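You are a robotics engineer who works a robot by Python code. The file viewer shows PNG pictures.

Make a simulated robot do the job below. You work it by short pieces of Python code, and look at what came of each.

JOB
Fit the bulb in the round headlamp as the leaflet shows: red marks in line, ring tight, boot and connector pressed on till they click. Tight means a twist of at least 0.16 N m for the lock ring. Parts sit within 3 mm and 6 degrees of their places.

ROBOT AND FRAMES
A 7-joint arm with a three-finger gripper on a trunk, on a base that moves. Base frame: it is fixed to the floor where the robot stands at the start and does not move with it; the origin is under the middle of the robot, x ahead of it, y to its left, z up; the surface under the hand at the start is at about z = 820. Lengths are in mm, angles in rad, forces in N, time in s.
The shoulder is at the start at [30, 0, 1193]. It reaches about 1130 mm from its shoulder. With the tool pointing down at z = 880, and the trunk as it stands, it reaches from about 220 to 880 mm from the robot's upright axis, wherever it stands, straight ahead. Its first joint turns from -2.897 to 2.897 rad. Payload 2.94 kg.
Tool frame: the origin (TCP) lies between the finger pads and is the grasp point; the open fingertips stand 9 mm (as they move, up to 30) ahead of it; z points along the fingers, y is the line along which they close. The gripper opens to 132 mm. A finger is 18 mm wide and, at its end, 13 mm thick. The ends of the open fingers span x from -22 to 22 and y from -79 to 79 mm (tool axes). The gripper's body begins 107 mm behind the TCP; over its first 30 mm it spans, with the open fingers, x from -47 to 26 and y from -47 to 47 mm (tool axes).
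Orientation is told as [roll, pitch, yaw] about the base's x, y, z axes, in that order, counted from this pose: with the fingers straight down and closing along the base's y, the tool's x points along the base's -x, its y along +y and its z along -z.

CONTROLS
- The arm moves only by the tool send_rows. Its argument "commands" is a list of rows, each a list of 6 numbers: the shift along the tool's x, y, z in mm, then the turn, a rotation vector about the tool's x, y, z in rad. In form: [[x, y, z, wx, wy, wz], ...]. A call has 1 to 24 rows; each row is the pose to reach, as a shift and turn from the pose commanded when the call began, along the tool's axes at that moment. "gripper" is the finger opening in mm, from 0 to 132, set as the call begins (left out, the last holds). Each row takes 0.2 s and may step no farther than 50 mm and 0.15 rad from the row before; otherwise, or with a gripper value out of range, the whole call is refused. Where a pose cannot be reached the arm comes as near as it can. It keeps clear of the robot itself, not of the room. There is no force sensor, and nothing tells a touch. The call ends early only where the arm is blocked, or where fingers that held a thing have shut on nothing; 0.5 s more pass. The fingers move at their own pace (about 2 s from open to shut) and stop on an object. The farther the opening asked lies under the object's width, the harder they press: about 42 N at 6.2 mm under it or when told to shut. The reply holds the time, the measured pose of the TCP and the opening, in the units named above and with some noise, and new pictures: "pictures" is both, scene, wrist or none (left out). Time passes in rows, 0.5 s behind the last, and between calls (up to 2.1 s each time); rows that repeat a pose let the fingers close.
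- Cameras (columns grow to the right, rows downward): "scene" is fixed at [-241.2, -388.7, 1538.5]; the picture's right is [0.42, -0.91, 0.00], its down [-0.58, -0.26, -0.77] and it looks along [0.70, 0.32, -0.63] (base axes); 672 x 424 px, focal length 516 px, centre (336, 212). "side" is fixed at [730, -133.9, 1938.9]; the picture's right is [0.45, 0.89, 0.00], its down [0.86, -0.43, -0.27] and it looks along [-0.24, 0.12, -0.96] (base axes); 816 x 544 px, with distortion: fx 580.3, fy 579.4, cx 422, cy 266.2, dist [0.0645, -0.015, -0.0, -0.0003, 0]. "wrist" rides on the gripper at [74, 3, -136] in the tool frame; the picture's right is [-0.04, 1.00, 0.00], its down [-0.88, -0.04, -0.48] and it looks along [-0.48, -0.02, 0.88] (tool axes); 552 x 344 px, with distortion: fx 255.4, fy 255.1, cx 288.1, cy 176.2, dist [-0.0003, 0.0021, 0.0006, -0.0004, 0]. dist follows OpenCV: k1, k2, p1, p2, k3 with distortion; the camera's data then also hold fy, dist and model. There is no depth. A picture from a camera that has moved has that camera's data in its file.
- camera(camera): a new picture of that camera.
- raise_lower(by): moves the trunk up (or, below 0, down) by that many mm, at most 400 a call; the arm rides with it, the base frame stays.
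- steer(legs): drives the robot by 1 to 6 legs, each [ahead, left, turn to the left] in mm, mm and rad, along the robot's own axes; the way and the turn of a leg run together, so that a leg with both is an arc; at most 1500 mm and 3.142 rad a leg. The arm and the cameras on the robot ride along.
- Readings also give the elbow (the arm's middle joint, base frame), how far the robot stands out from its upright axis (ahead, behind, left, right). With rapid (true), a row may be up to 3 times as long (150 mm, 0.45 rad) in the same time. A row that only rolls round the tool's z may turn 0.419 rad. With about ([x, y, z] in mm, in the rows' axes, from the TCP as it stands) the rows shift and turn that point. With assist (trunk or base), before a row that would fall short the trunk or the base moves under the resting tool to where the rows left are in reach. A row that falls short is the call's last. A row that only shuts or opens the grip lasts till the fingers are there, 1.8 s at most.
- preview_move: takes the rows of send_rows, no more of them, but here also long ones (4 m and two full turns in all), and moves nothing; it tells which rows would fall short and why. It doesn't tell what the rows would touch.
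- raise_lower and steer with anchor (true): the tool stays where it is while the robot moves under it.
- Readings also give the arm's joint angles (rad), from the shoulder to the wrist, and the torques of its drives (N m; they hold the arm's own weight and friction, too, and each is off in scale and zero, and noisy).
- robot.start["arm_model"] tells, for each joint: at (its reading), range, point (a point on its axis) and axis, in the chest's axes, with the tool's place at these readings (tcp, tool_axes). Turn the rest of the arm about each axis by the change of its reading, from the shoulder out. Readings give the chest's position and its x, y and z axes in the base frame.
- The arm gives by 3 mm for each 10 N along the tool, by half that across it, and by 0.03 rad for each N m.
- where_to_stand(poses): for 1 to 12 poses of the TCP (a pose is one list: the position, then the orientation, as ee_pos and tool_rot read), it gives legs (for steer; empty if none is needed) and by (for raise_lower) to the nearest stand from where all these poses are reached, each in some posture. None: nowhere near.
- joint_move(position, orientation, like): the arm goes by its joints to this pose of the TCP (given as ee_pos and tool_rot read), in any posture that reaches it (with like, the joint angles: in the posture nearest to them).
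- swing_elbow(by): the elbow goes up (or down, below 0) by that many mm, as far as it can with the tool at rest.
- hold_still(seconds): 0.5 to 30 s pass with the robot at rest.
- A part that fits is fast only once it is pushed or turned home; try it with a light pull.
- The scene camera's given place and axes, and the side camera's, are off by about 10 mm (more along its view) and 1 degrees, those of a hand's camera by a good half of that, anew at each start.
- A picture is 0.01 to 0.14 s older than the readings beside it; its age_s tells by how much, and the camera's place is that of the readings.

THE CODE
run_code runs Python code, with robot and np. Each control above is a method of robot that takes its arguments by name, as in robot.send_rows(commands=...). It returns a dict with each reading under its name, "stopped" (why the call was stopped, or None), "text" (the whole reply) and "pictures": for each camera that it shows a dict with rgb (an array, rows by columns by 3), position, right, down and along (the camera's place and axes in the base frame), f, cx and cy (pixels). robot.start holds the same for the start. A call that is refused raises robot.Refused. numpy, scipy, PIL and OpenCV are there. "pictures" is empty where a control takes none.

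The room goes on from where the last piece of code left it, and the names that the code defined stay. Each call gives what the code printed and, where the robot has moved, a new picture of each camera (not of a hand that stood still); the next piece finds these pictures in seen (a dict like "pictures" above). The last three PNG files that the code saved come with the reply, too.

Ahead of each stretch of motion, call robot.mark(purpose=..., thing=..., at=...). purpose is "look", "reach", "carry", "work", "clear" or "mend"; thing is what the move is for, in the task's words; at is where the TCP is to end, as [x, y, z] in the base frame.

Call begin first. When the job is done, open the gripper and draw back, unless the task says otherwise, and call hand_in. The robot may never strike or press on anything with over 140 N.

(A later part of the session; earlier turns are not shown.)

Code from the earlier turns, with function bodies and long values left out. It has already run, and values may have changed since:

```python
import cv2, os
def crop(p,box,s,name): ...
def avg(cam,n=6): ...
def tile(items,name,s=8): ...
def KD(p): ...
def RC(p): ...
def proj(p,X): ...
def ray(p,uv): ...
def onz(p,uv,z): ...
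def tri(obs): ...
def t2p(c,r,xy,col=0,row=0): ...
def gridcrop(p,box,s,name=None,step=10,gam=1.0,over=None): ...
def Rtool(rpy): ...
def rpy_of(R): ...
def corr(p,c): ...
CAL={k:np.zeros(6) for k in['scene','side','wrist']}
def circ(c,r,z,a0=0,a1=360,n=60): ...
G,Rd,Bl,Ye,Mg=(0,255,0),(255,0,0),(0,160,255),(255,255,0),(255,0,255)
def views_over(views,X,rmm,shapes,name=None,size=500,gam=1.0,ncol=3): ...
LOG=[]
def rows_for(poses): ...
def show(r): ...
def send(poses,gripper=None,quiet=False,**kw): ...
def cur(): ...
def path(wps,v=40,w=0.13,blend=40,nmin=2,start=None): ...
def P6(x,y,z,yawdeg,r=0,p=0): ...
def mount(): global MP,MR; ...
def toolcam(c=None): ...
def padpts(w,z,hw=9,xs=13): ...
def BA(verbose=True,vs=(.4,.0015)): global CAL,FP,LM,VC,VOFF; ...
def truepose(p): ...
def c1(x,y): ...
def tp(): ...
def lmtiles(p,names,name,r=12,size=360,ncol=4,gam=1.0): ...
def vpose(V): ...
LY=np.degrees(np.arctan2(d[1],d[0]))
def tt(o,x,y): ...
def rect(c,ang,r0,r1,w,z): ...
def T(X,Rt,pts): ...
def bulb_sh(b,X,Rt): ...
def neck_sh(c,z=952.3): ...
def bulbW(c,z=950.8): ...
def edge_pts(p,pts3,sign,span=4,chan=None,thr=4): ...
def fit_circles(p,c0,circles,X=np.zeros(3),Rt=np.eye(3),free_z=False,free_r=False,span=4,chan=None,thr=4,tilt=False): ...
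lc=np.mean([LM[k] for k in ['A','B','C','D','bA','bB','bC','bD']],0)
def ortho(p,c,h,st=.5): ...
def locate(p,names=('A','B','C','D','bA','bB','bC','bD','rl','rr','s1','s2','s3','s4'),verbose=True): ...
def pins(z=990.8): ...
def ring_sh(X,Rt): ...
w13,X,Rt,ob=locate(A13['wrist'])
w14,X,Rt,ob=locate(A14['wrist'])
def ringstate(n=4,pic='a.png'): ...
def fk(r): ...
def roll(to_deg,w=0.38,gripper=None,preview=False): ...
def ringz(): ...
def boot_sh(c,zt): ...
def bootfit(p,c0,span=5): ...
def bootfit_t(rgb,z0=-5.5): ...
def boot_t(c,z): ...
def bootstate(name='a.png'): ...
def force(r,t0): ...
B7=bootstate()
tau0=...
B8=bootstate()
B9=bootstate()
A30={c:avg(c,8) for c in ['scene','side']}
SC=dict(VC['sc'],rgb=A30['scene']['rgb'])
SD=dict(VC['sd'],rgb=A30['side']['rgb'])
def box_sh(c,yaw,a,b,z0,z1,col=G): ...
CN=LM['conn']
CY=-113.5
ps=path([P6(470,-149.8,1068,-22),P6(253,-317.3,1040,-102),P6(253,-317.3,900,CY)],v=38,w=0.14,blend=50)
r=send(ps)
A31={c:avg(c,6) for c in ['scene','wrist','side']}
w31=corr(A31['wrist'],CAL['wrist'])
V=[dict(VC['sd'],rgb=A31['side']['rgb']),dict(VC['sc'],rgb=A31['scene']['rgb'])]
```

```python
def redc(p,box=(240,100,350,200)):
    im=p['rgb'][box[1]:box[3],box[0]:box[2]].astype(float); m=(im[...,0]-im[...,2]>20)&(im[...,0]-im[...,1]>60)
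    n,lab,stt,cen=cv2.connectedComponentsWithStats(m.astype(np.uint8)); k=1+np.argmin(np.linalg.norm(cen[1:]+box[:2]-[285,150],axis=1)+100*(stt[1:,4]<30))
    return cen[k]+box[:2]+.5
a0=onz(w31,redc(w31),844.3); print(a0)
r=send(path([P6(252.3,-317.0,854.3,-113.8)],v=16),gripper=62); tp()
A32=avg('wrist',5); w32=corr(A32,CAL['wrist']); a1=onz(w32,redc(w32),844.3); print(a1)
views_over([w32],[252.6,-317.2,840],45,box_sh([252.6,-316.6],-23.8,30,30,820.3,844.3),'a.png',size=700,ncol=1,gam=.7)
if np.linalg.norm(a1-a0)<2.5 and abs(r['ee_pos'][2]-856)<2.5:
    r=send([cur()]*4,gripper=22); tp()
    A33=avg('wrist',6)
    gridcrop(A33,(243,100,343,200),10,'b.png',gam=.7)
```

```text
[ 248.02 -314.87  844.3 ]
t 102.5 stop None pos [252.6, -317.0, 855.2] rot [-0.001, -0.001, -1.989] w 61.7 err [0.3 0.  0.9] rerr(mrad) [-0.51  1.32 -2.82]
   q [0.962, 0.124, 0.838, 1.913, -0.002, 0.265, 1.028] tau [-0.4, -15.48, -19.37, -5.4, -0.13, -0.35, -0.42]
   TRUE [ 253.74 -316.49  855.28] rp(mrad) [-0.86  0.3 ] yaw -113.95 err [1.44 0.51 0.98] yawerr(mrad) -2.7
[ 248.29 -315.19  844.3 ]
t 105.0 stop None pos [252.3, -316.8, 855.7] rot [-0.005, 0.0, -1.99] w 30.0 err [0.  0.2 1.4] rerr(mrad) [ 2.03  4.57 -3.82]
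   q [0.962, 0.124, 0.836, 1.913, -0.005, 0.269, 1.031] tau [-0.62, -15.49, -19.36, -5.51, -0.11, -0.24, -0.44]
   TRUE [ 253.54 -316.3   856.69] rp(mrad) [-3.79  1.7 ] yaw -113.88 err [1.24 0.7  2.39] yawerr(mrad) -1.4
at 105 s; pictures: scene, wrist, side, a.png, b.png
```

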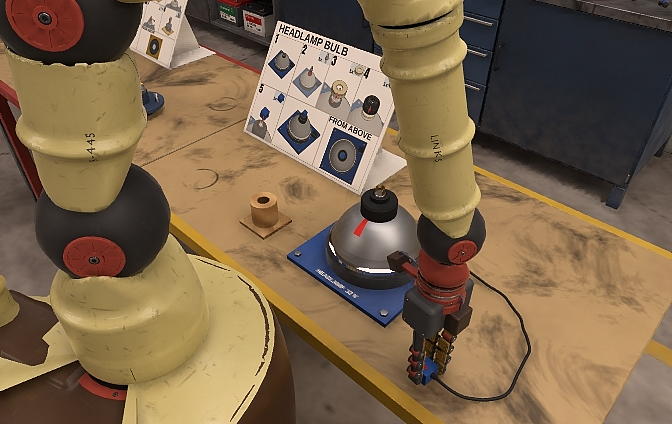

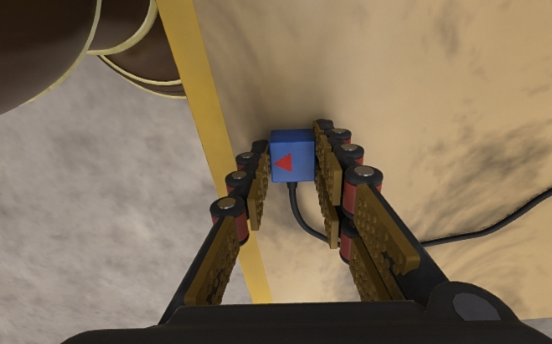

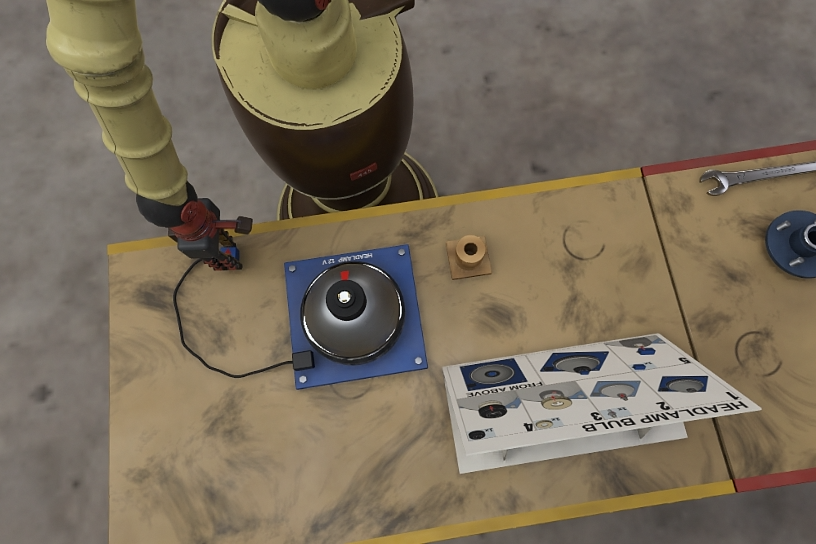

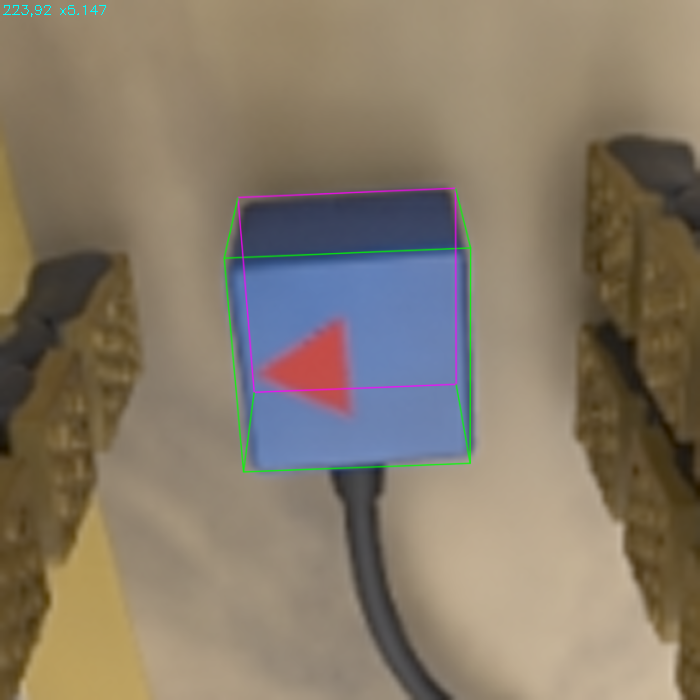

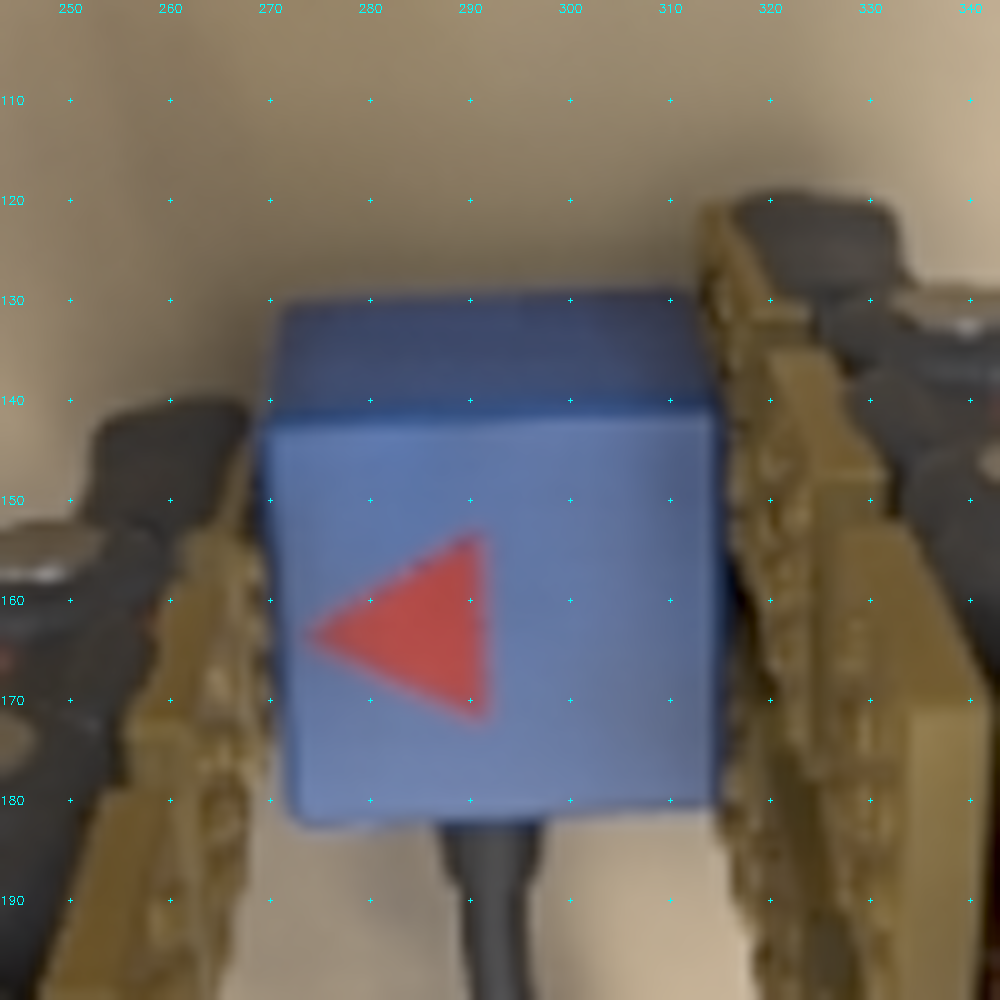

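```python
FY=LY-90+0.1
ps=path([P6(262,-311,1062,-112),P6(469.6,-149,1072,FY),P6(469.6,-149,1034,FY)],v=32,blend=70)
print(len(ps)); print(robot.preview_move(commands=rows_for(ps))['text'])
robot.mark(purpose='carry',thing='connector',at=[469.5,-148.7,1013])
r=send(ps); tp()
A34={c:avg(c,8) for c in ['scene','wrist','side']}
w34,X,Rt,ob=locate(A34['wrist'])
tc=dict(toolcam(),rgb=A34['wrist']['rgb'])
views_over([tc,dict(tc,rgb=A33['rgb'])],[0,0,24],30,box_sh([0,0],0,29.5,29.5,35.8,12),'a.png',size=750,ncol=2,gam=.7)
V=[w34,dict(VC['sc'],rgb=A34['scene']['rgb'])]
views_over(V,[lc[0],lc[1],990],48,[(T(X,Rt,a),c) for a,c in box_sh([0,0],0,29.5,29.5,35.8,12)]+pins()+[(circ(lc,17.5,977),Bl),(circ(lc,12.1,977),Bl),(circ(lc,34,938.7),Bl)],'b.png',size=800,ncol=2,gam=.55)
lmtiles(A34['wrist'],['bA','bB','bC','bD','A','B','C','D','rl','rr'],'c.png')
```

```text
17
every row is in reach
t 108.8 stop None pos [469.5, -147.5, 1035.6] rot [0.0, -0.001, -1.884] w 30.0 err [-0.1  1.5  1.6] rerr(mrad) [-0.95  0.31 -0.35]
   q [0.326, -0.003, 0.569, 1.85, 0.002, 0.724, 1.557] tau [-0.3, -15.72, -21.51, -11.83, -0.11, -0.37, -0.43]
   TRUE [ 471.37 -147.9  1035.57] rp(mrad) [-1.49  1.84] yaw -107.98 err [1.77 1.1  1.57] yawerr(mrad) -1.0
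   LOC ['B', 'rl', 'rr'] cost 4.3 X [ 470.24 -147.24 1036.06] tilt [-2.91  2.28] yaw -107.98 err [0.64 1.76 2.06]
bA [189.46   8.04] (177, -4)
bB [221.22 178.6 ] (209, 166)
bC [365.24 173.68] (353, 161)
B [213.87 186.  ] (201, 173)
C [373.72 180.62] (361, 168)
rl [228.7  114.73] (216, 102)
rr [230.65 129.7 ] (218, 117)
at 109 s; pictures: scene, wrist, side, a.png, b.png, c.png
```

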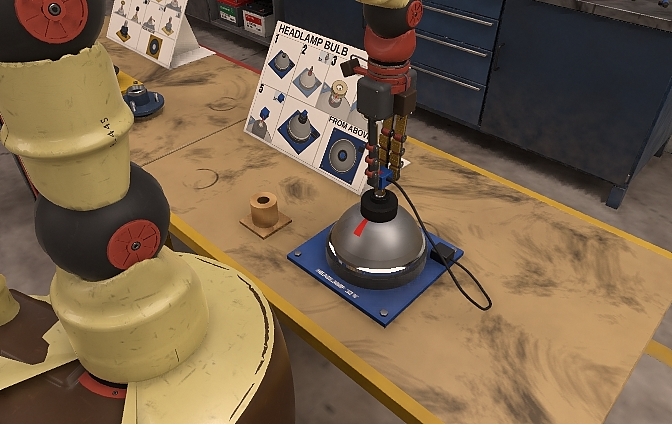

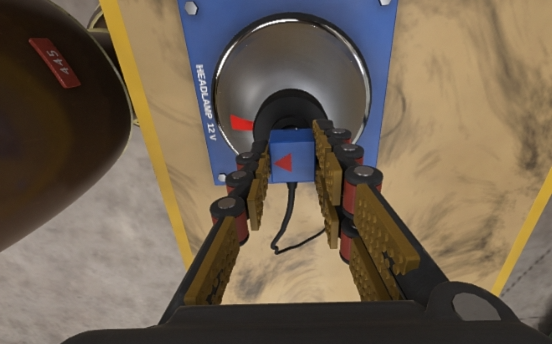

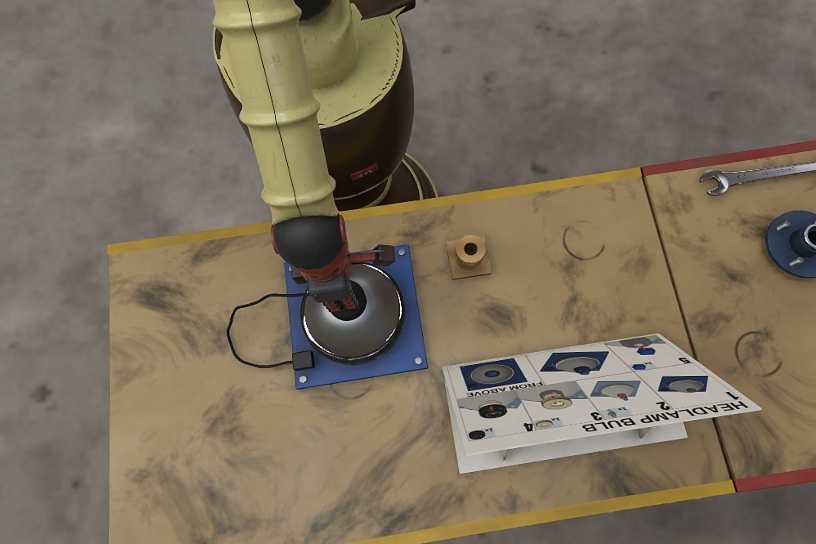

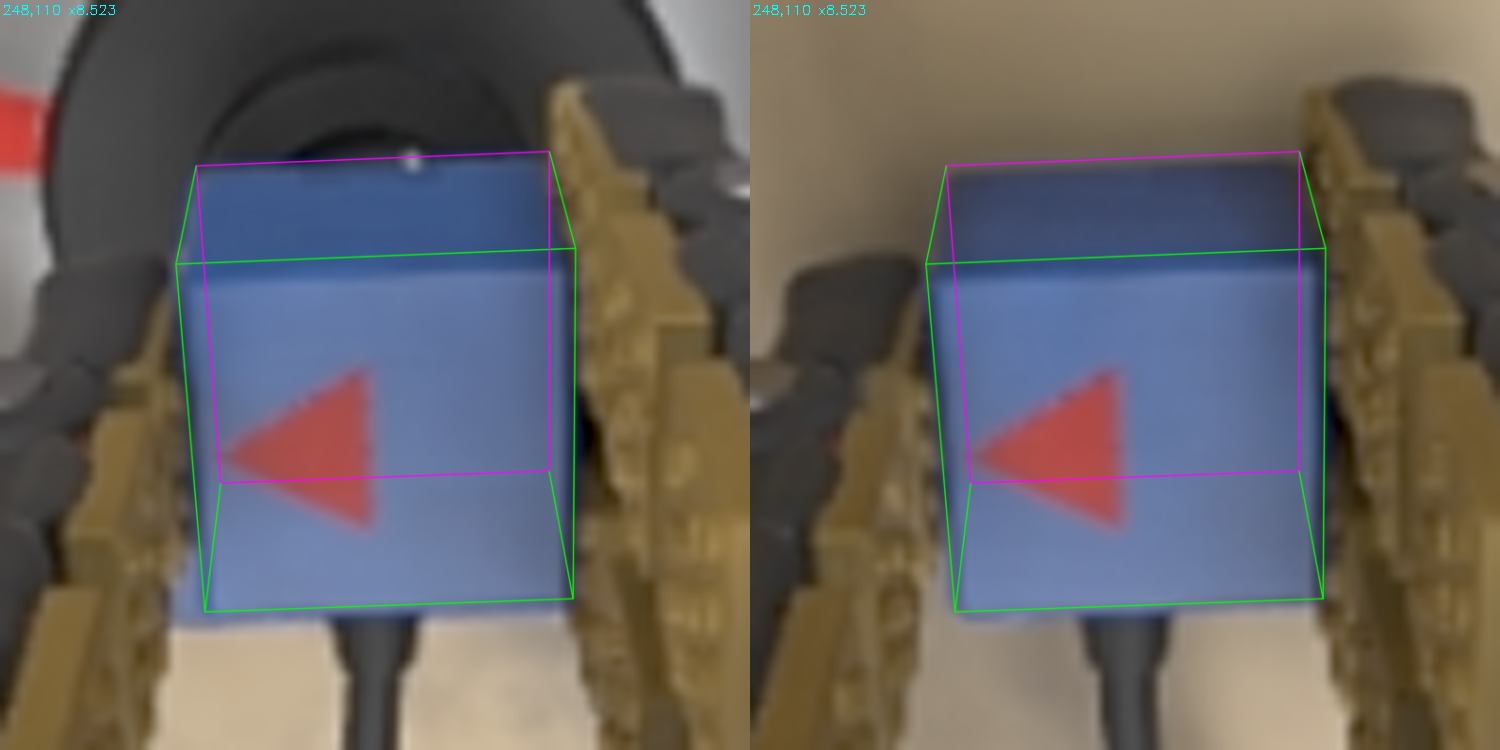

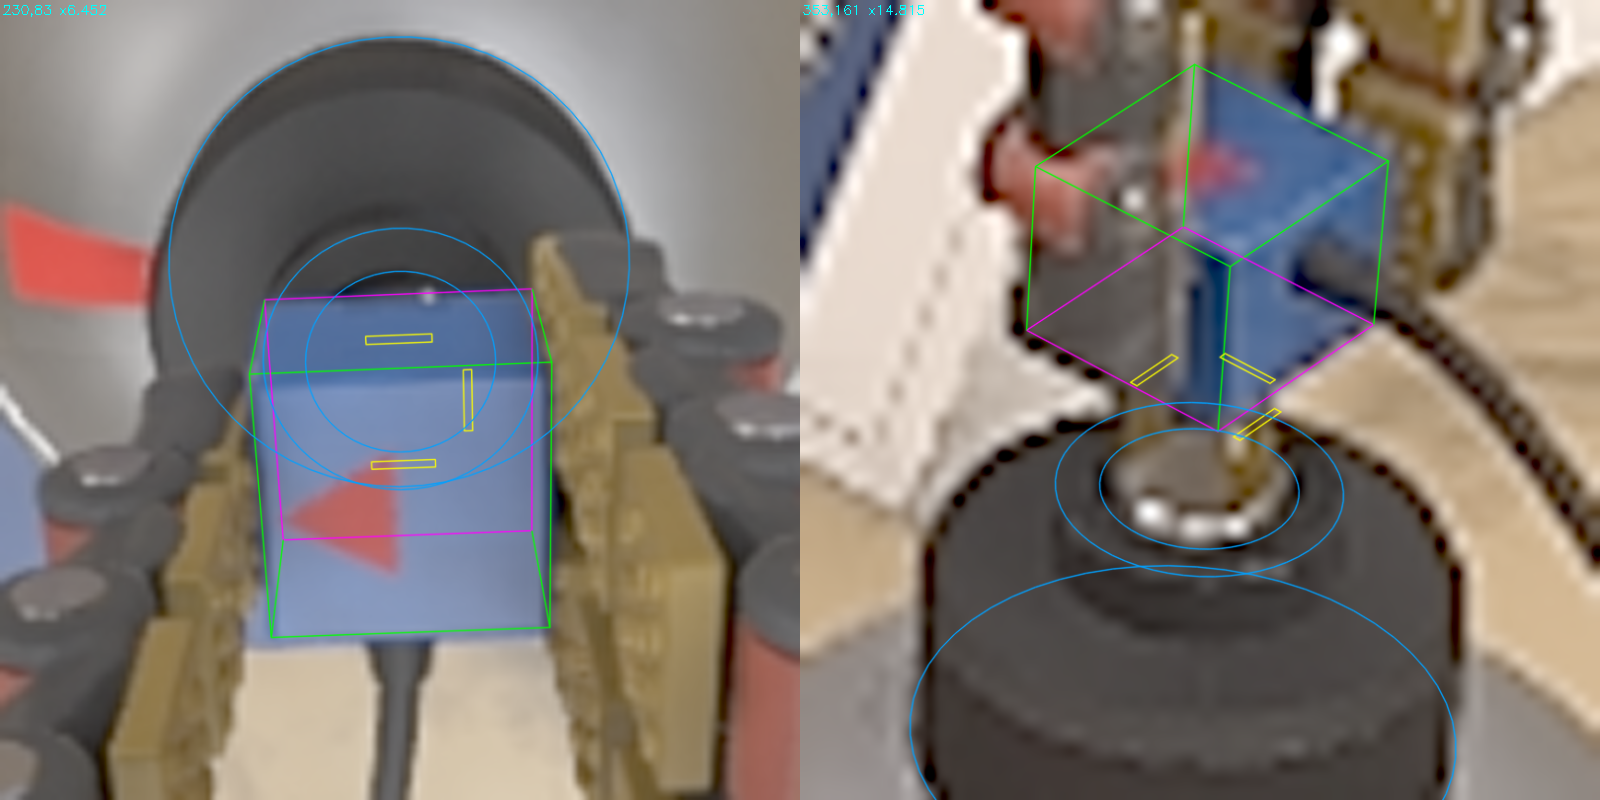

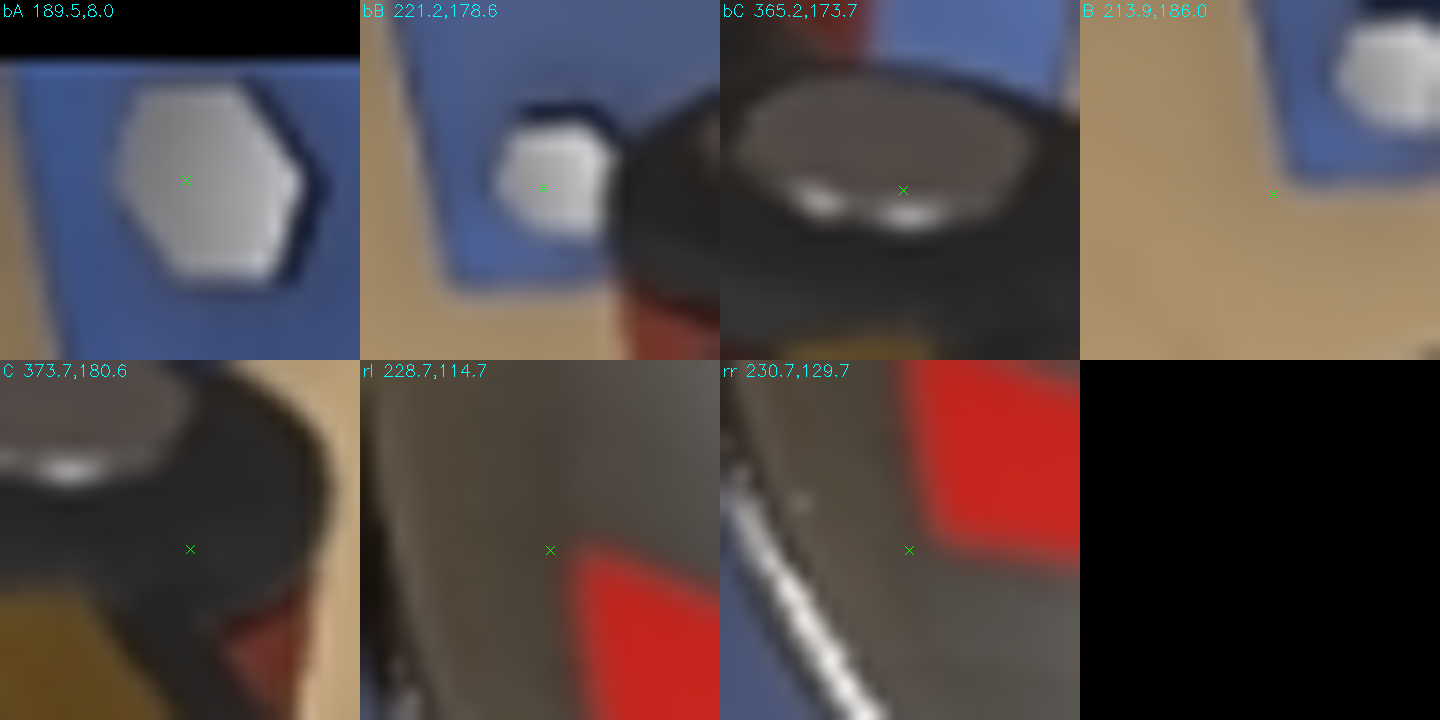

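```python
def connstate(name='a.png'):
    A={c:avg(c,6) for c in ['scene','wrist']}
    q,X,Rt,ob=locate(A['wrist'])
    print('conn-lamp',T(X,Rt,[-1.1,0,35.8])[0,:2]-lc[:2],'fkz',fk(LOG[-1][2])[0][2]-2.2,'arrow px',redc(A['wrist'],(265,140,320,185)))
    V=[q,dict(VC['sc'],rgb=A['scene']['rgb'])]
    views_over(V,[lc[0],lc[1],985],48,[(circ(lc,17.5,977),Bl),(circ(lc,34,938.7),Bl)]+pins()[1:2],name,size=750,ncol=2,gam=.55)
    return A,q,X,Rt
print(redc(A34['wrist'],(265,140,320,185)))
r=send(path([P6(469.5,-149.4,1026.5,FY)],v=5)); tp()
tauc=np.mean([l[2]['joint torques'] for l in LOG[-2:]],0)
C1=connstate()
```

```text
[285.51 163.1 ]
t 110.1 stop None pos [468.3, -148.9, 1026.0] rot [0.0, -0.001, -1.884] w 30.0 err [-1.2  0.5 -0.5] rerr(mrad) [-0.95  0.31 -0.35]
   q [0.33, 0.007, 0.578, 1.848, 0.002, 0.709, 1.553] tau [0.11, -15.18, -21.47, -11.97, -0.11, -0.4, -0.44]
   TRUE [ 469.95 -149.12 1027.78] rp(mrad) [-0.65  1.61] yaw -108.09 err [0.45 0.28 1.28] yawerr(mrad) -2.8
   LOC ['B', 'rl', 'rr'] cost 4.2 X [ 469.89 -148.16 1027.91] tilt [-0.3   2.33] yaw -108.05 err [0.39 1.24 1.41]
conn-lamp [ 0.08 -0.46] fkz 1028.2376190443517 arrow px [285.55 163.05]
at 110 s; pictures: scene, wrist, side, a.png
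```

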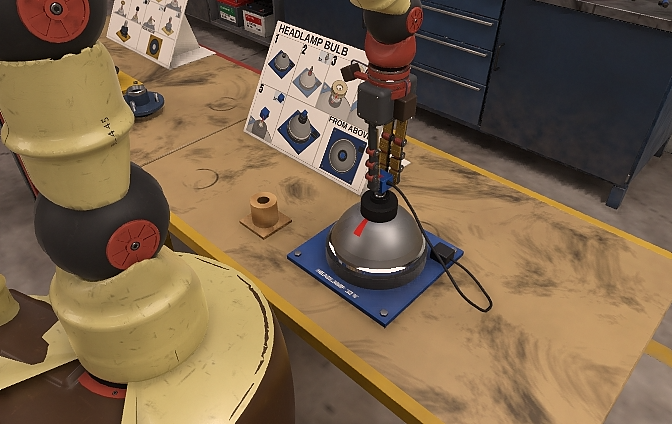

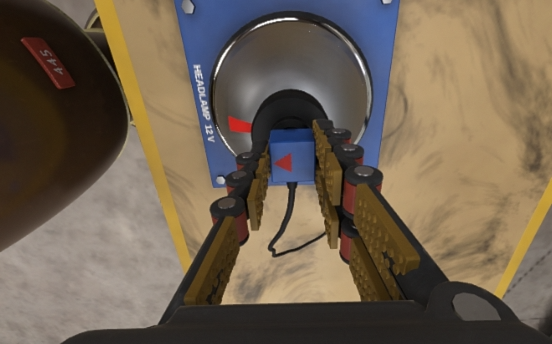

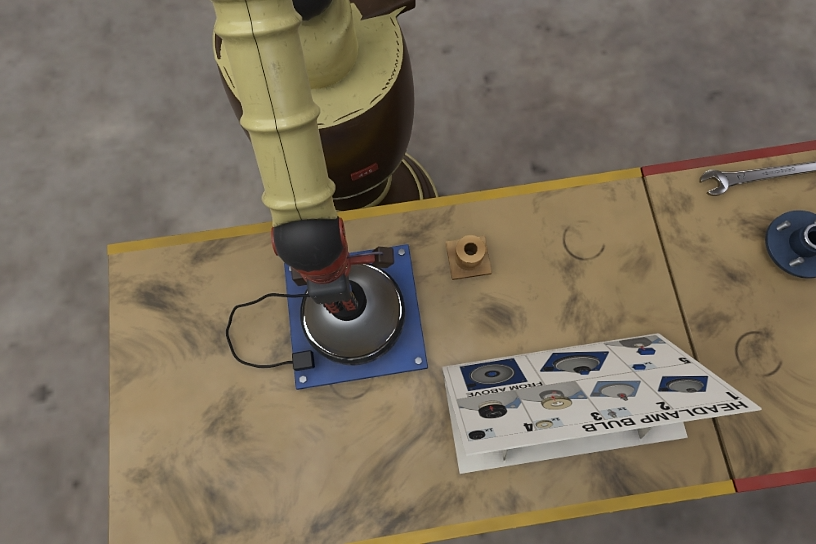

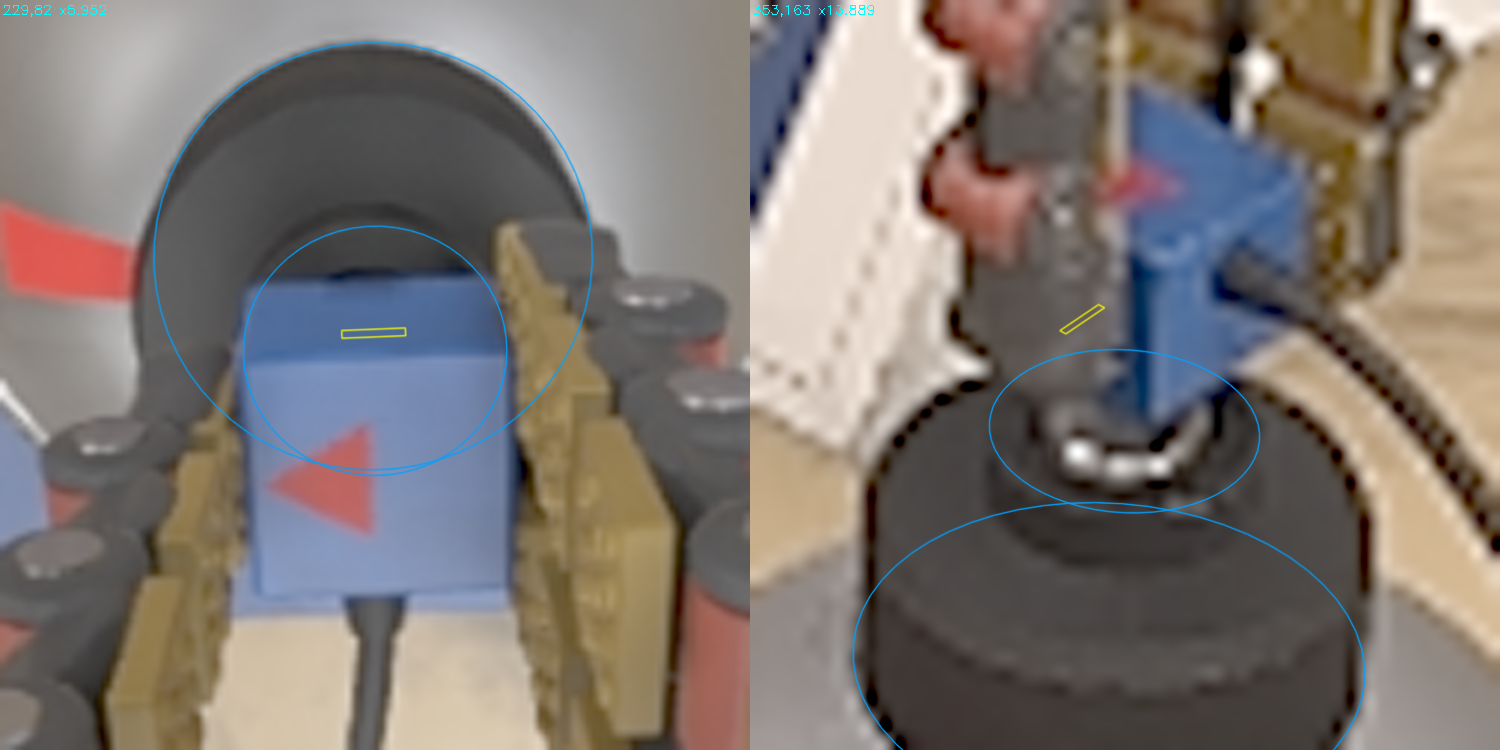

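```python
robot.mark(purpose='work',thing='connector',at=[469.5,-148.7,1013])
r=send(path([P6(469.4,-149.3,1019,FY)],v=3.5)); X,_=tp(); F=force(r,tauc)
if X[2]<1023.5:
    r=send(path([P6(469.1,-149.2,1000.5,FY)],v=4)); X,_=tp(); F=force(r,tauc)
C2=connstate()
```

```text
t 111.2 stop None pos [468.6, -147.8, 1023.9] rot [0.002, -0.001, -1.884] w 30.0 err [-0.8  1.5  4.9] rerr(mrad) [-1.57 -1.59 -0.35]
   q [0.328, 0.01, 0.583, 1.85, 0.002, 0.696, 1.557] tau [-1.05, -13.33, -19.84, -10.32, -0.11, -0.14, -0.38]
   TRUE [ 470.66 -147.11 1023.84] rp(mrad) [0.9  0.81] yaw -108.05 err [1.26 2.19 4.84] yawerr(mrad) -2.2
   force by hand [-0.45  1.28 -3.44 -0.13  0.06 -0.04]
   LOC ['B', 'rl', 'rr'] cost 2.6 X [ 470.11 -147.14 1024.12] tilt [0.54 0.15] yaw -108.01 err [0.71 2.16 5.12]
conn-lamp [0.32 0.49] fkz 1024.2597450967623 arrow px [285.49 163.05]
at 111 s; pictures: scene, wrist, side, a.png
```

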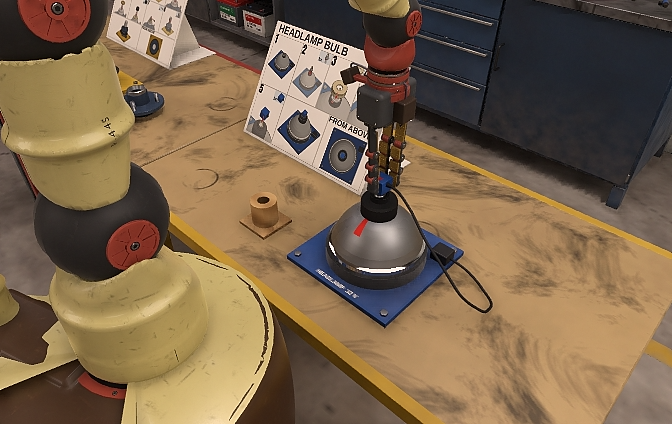

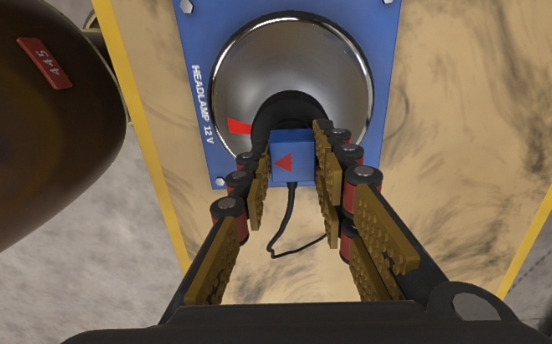

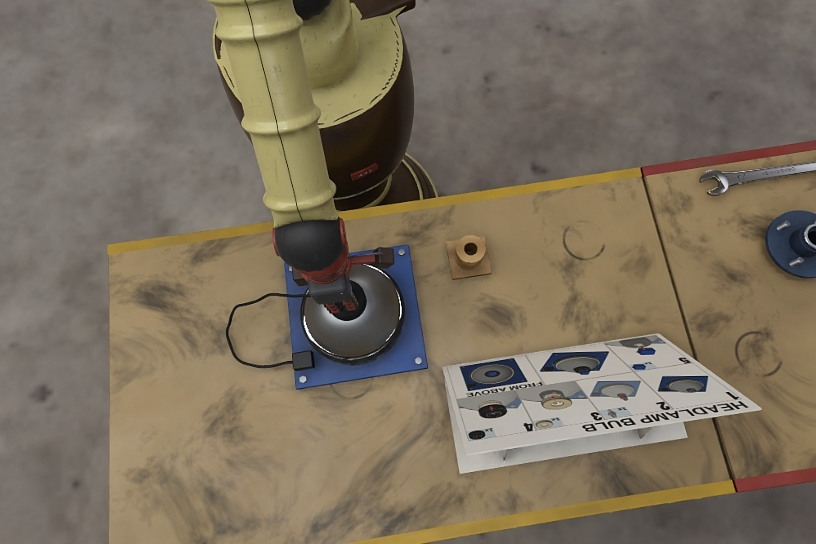

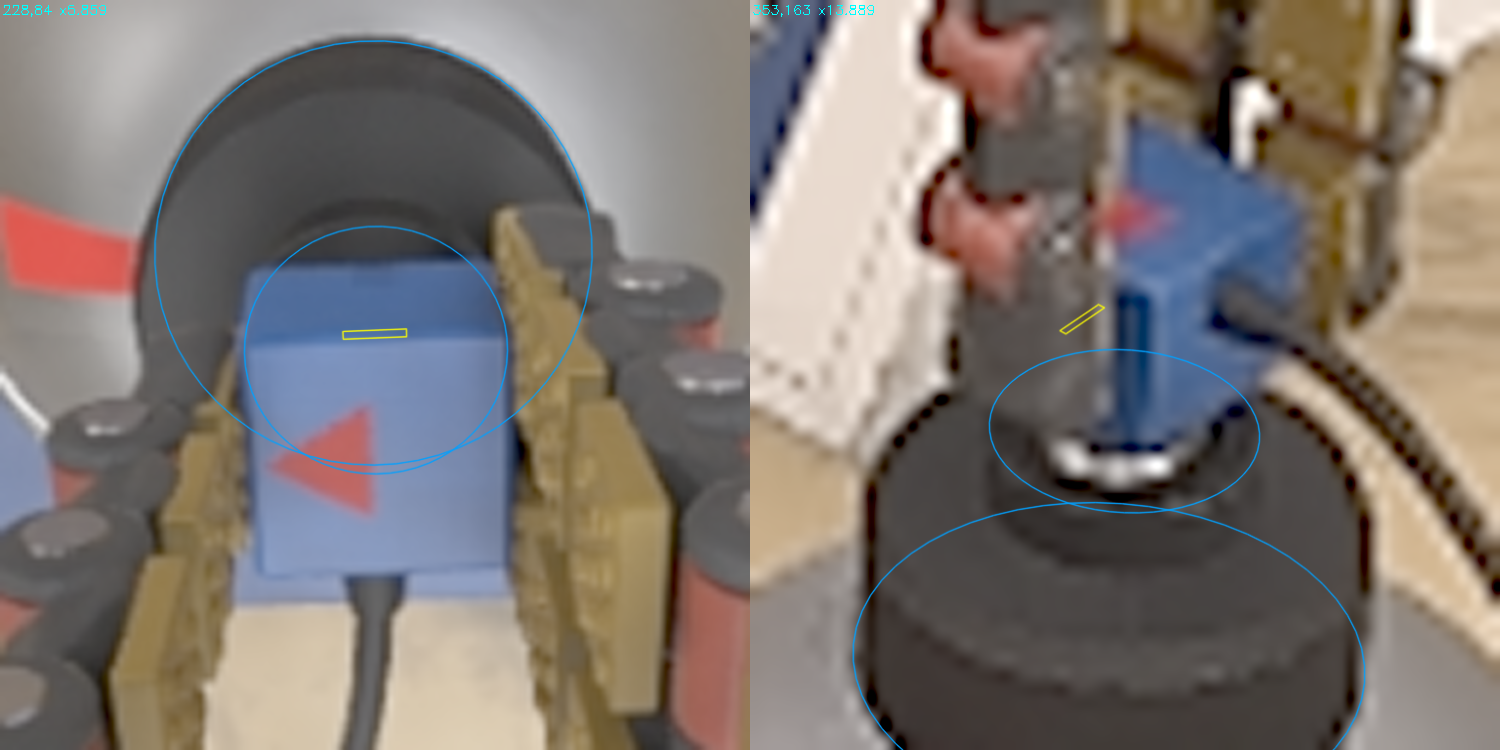

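```python
r=send(path([P6(469.4,-148.8,1011,FY)],v=3.5)); X,_=tp(); F=force(r,tauc)
if X[2]<1021.5:
    r=send(path([P6(469.1,-148.7,1000,FY)],v=4)); X,_=tp(); F=force(r,tauc)
C3=connstate()
```

```text
t 112.4 stop None pos [468.6, -148.4, 1019.1] rot [0.002, 0.0, -1.887] w 30.0 err [-0.8  0.4  8.1] rerr(mrad) [-0.62 -1.9  -3.35]
   q [0.328, 0.021, 0.586, 1.843, 0.0, 0.688, 1.559] tau [-1.44, -9.84, -15.69, -8.21, -0.03, -1.09, -0.4]
   TRUE [ 471.26 -148.32 1019.88] rp(mrad) [1.43 0.27] yaw -108.01 err [1.86 0.48 8.88] yawerr(mrad) -1.4
   force by hand [  2.58   0.99 -14.66  -0.17  -0.04  -0.02]
t 113.5 stop None pos [469.7, -149.0, 1014.0] rot [0.006, -0.004, -1.885] w 30.0 err [ 0.6 -0.3 14. ] rerr(mrad) [-5.66 -4.47 -1.34]
   q [0.325, 0.03, 0.592, 1.84, -0.003, 0.675, 1.564] tau [-2.84, -4.59, -9.97, -4.04, 0.42, -1.74, -0.39]
   TRUE [ 470.56 -148.21 1014.74] rp(mrad) [ 5.39 -2.07] yaw -108.18 err [ 1.46  0.49 14.74] yawerr(mrad) -4.4
   force by hand [  5.06   3.2  -29.08  -0.24  -0.16  -0.02]
   LOC ['B', 'rl', 'rr'] cost 4.9 X [ 470.48 -147.68 1015.05] tilt [ 4.31 -3.93] yaw -108.1 err [ 1.38  1.02 15.05]
conn-lamp [ 0.83 -0.2 ] fkz 1014.9954399231519 arrow px [285.47 163.08]
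at 114 s; pictures: scene, wrist, side, a.png
```

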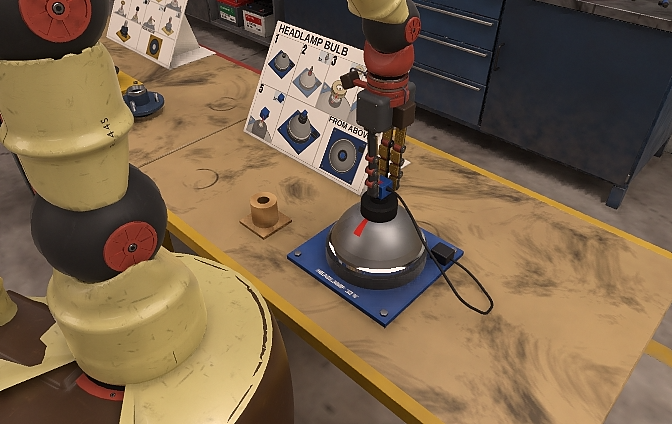

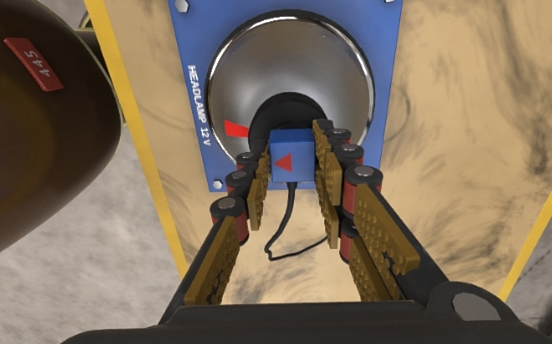

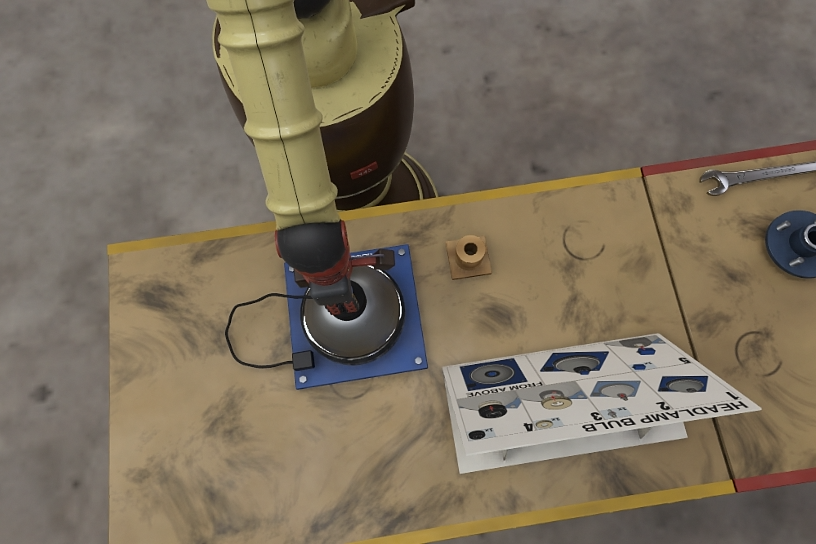

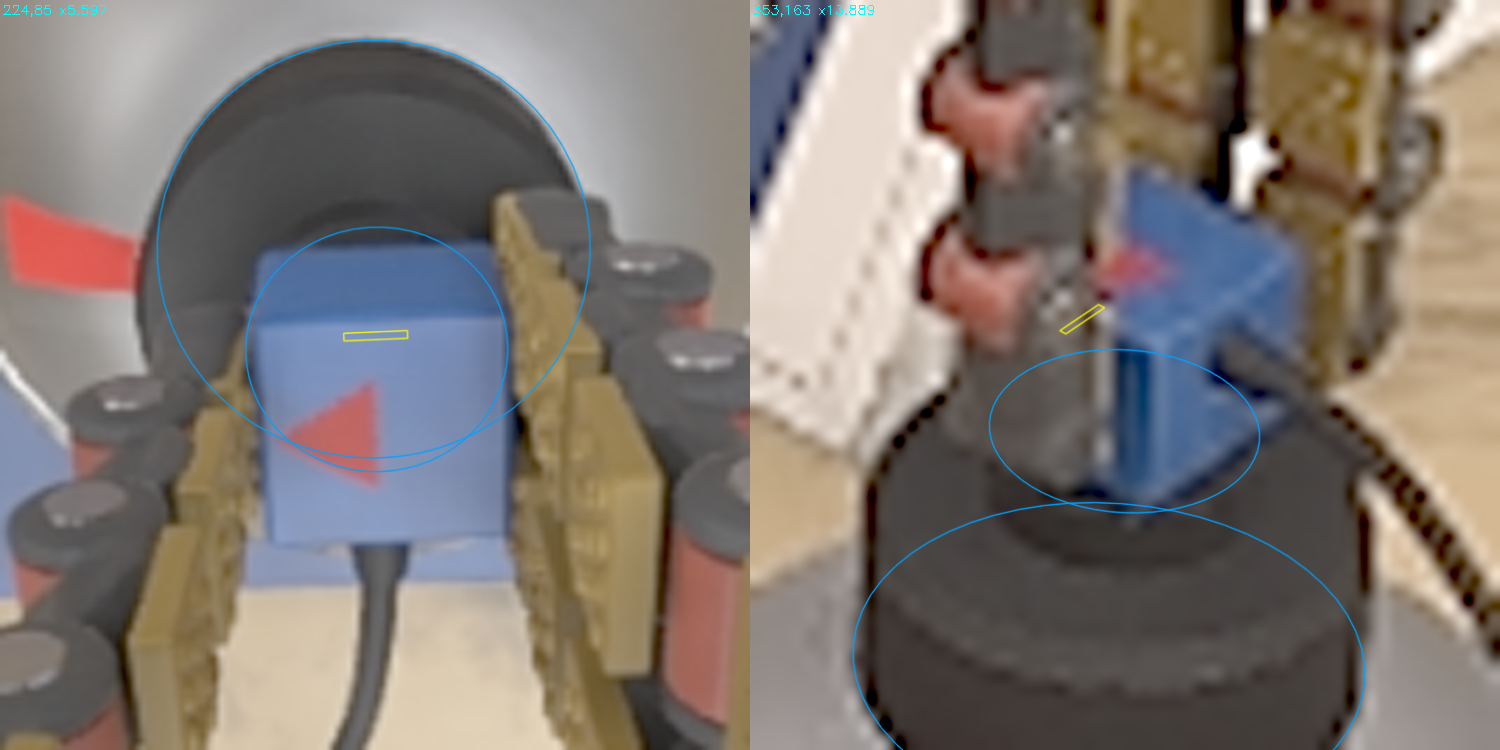

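```python
r=send(path([P6(468.6,-148.9,995.5,FY)],v=3)); X,_=tp(); F=force(r,tauc)
C4=connstate()
tile([(B[0]['wrist'],(293,140),45) for B in(C2,C3,C4)]+[(B[0]['scene'],(382,192),18) for B in(C2,C3,C4)],'b.png')
```

```text
t 114.4 stop None pos [469.6, -149.0, 1013.9] rot [0.008, -0.002, -1.885] w 30.0 err [ 1.  -0.1 18.4] rerr(mrad) [-4.37 -6.99 -1.34]
   q [0.326, 0.03, 0.593, 1.84, -0.002, 0.672, 1.56] tau [-1.7, -1.86, -6.34, -1.01, 0.26, -1.52, -0.44]
   TRUE [ 470.41 -149.08 1015.  ] rp(mrad) [ 8.37 -0.3 ] yaw -108.02 err [ 1.81 -0.18 19.5 ] yawerr(mrad) -1.7
   force by hand [  3.46   1.92 -35.95  -0.16  -0.26   0.01]
   LOC ['B', 'rl', 'rr'] cost 4.8 X [ 470.4  -147.83 1015.1 ] tilt [ 7.63 -2.18] yaw -107.99 err [ 1.8   1.07 19.6 ]
conn-lamp [ 0.87 -0.29] fkz 1014.7827126166594 arrow px [285.53 163.15]
at 114 s; pictures: scene, wrist, side, a.png, b.png
```

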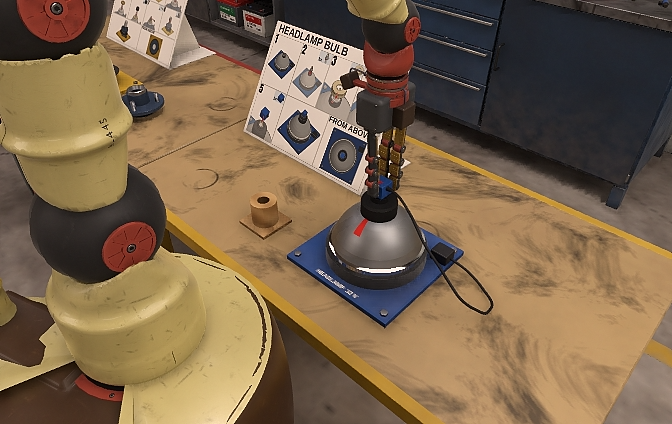

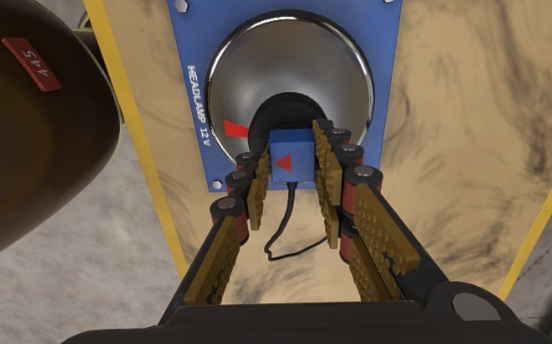

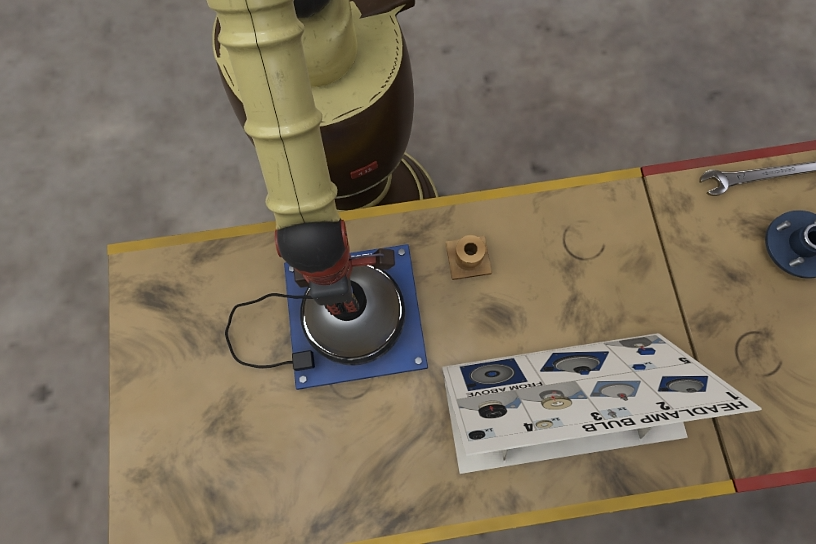

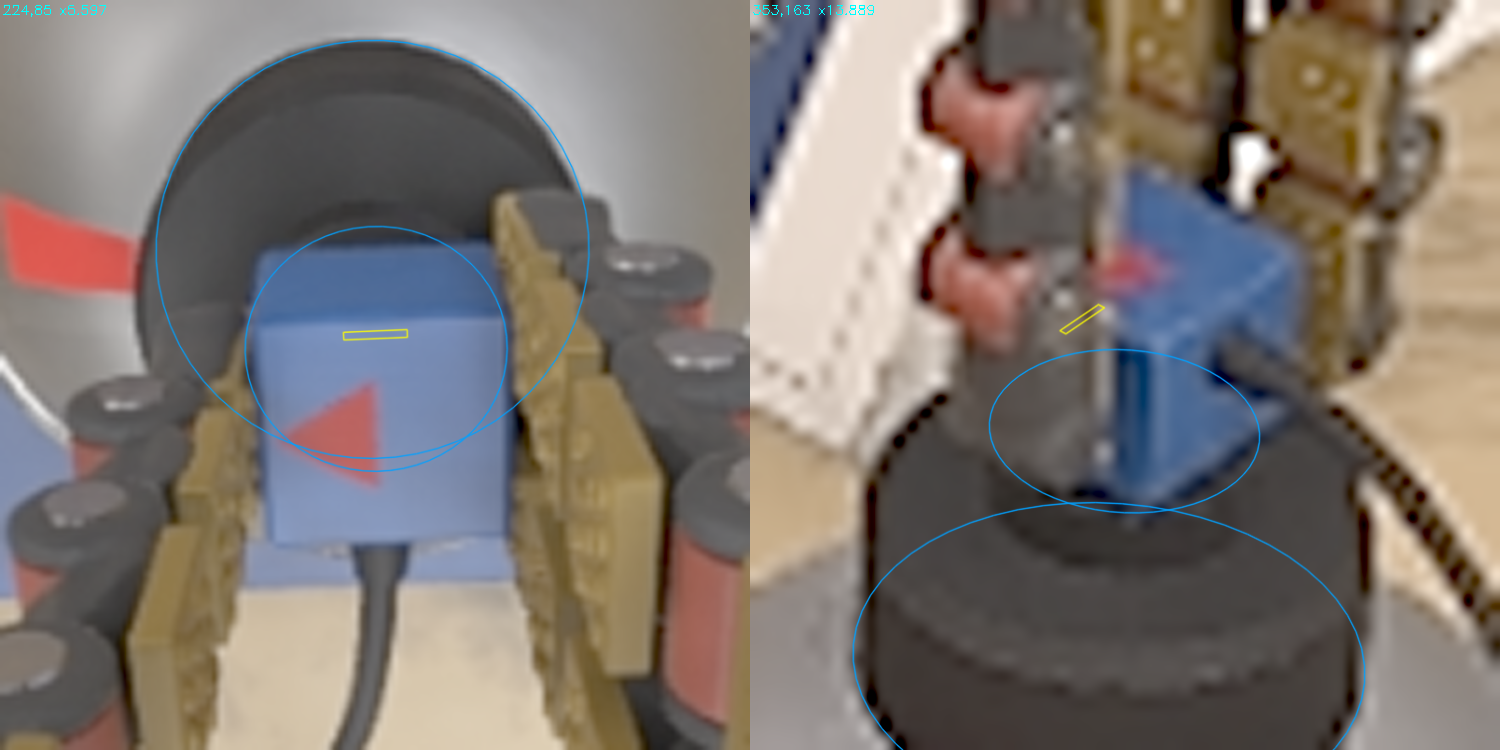

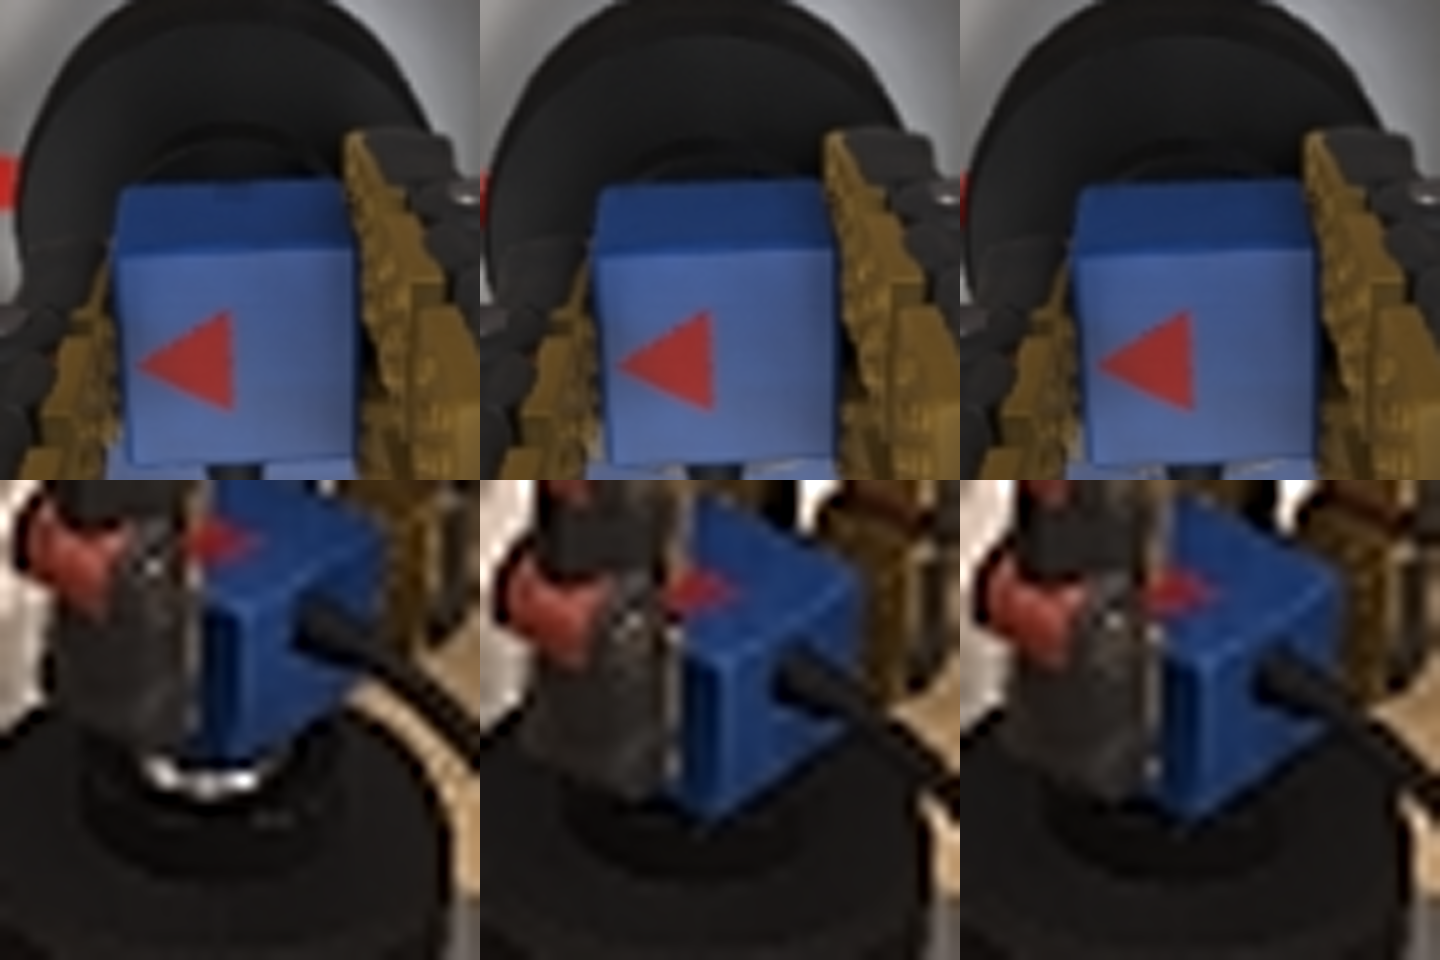

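```python
r=send(path([P6(469.4,-148.9,1010,FY),P6(469.5,-148.9,1014.7,FY)],v=4,blend=.5)); X,_=tp(); F=force(r,tauc)
C5=connstate()
tile([(B[0]['wrist'],(293,140),45) for B in(C3,C4,C5)]+[(B[0]['scene'],(382,192),18) for B in(C3,C4,C5)],'b.png')
```

```text
t 115.9 stop None pos [469.7, -148.7, 1014.2] rot [0.001, 0.0, -1.886] w 30.0 err [ 0.2  0.2 -0.5] rerr(mrad) [-0.31 -0.95 -2.35]
   q [0.328, 0.016, 0.592, 1.85, 0.002, 0.677, 1.557] tau [-0.14, -16.51, -22.26, -11.04, -0.16, 0.56, -0.41]
   TRUE [ 470.39 -147.52 1015.82] rp(mrad) [ 2.94 -0.39] yaw -108.11 err [0.89 1.38 1.12] yawerr(mrad) -3.3
   force by hand [-3.39  1.04  4.29 -0.03  0.01 -0.02]
   LOC ['B', 'rl', 'rr'] cost 4.1 X [ 470.74 -147.08 1016.02] tilt [ 3.04 -1.67] yaw -108.05 err [1.24 1.82 1.32]
conn-lamp [1.05 0.48] fkz 1014.6177437478921 arrow px [285.53 163.15]
at 116 s; pictures: scene, wrist, side, a.png, b.png
```

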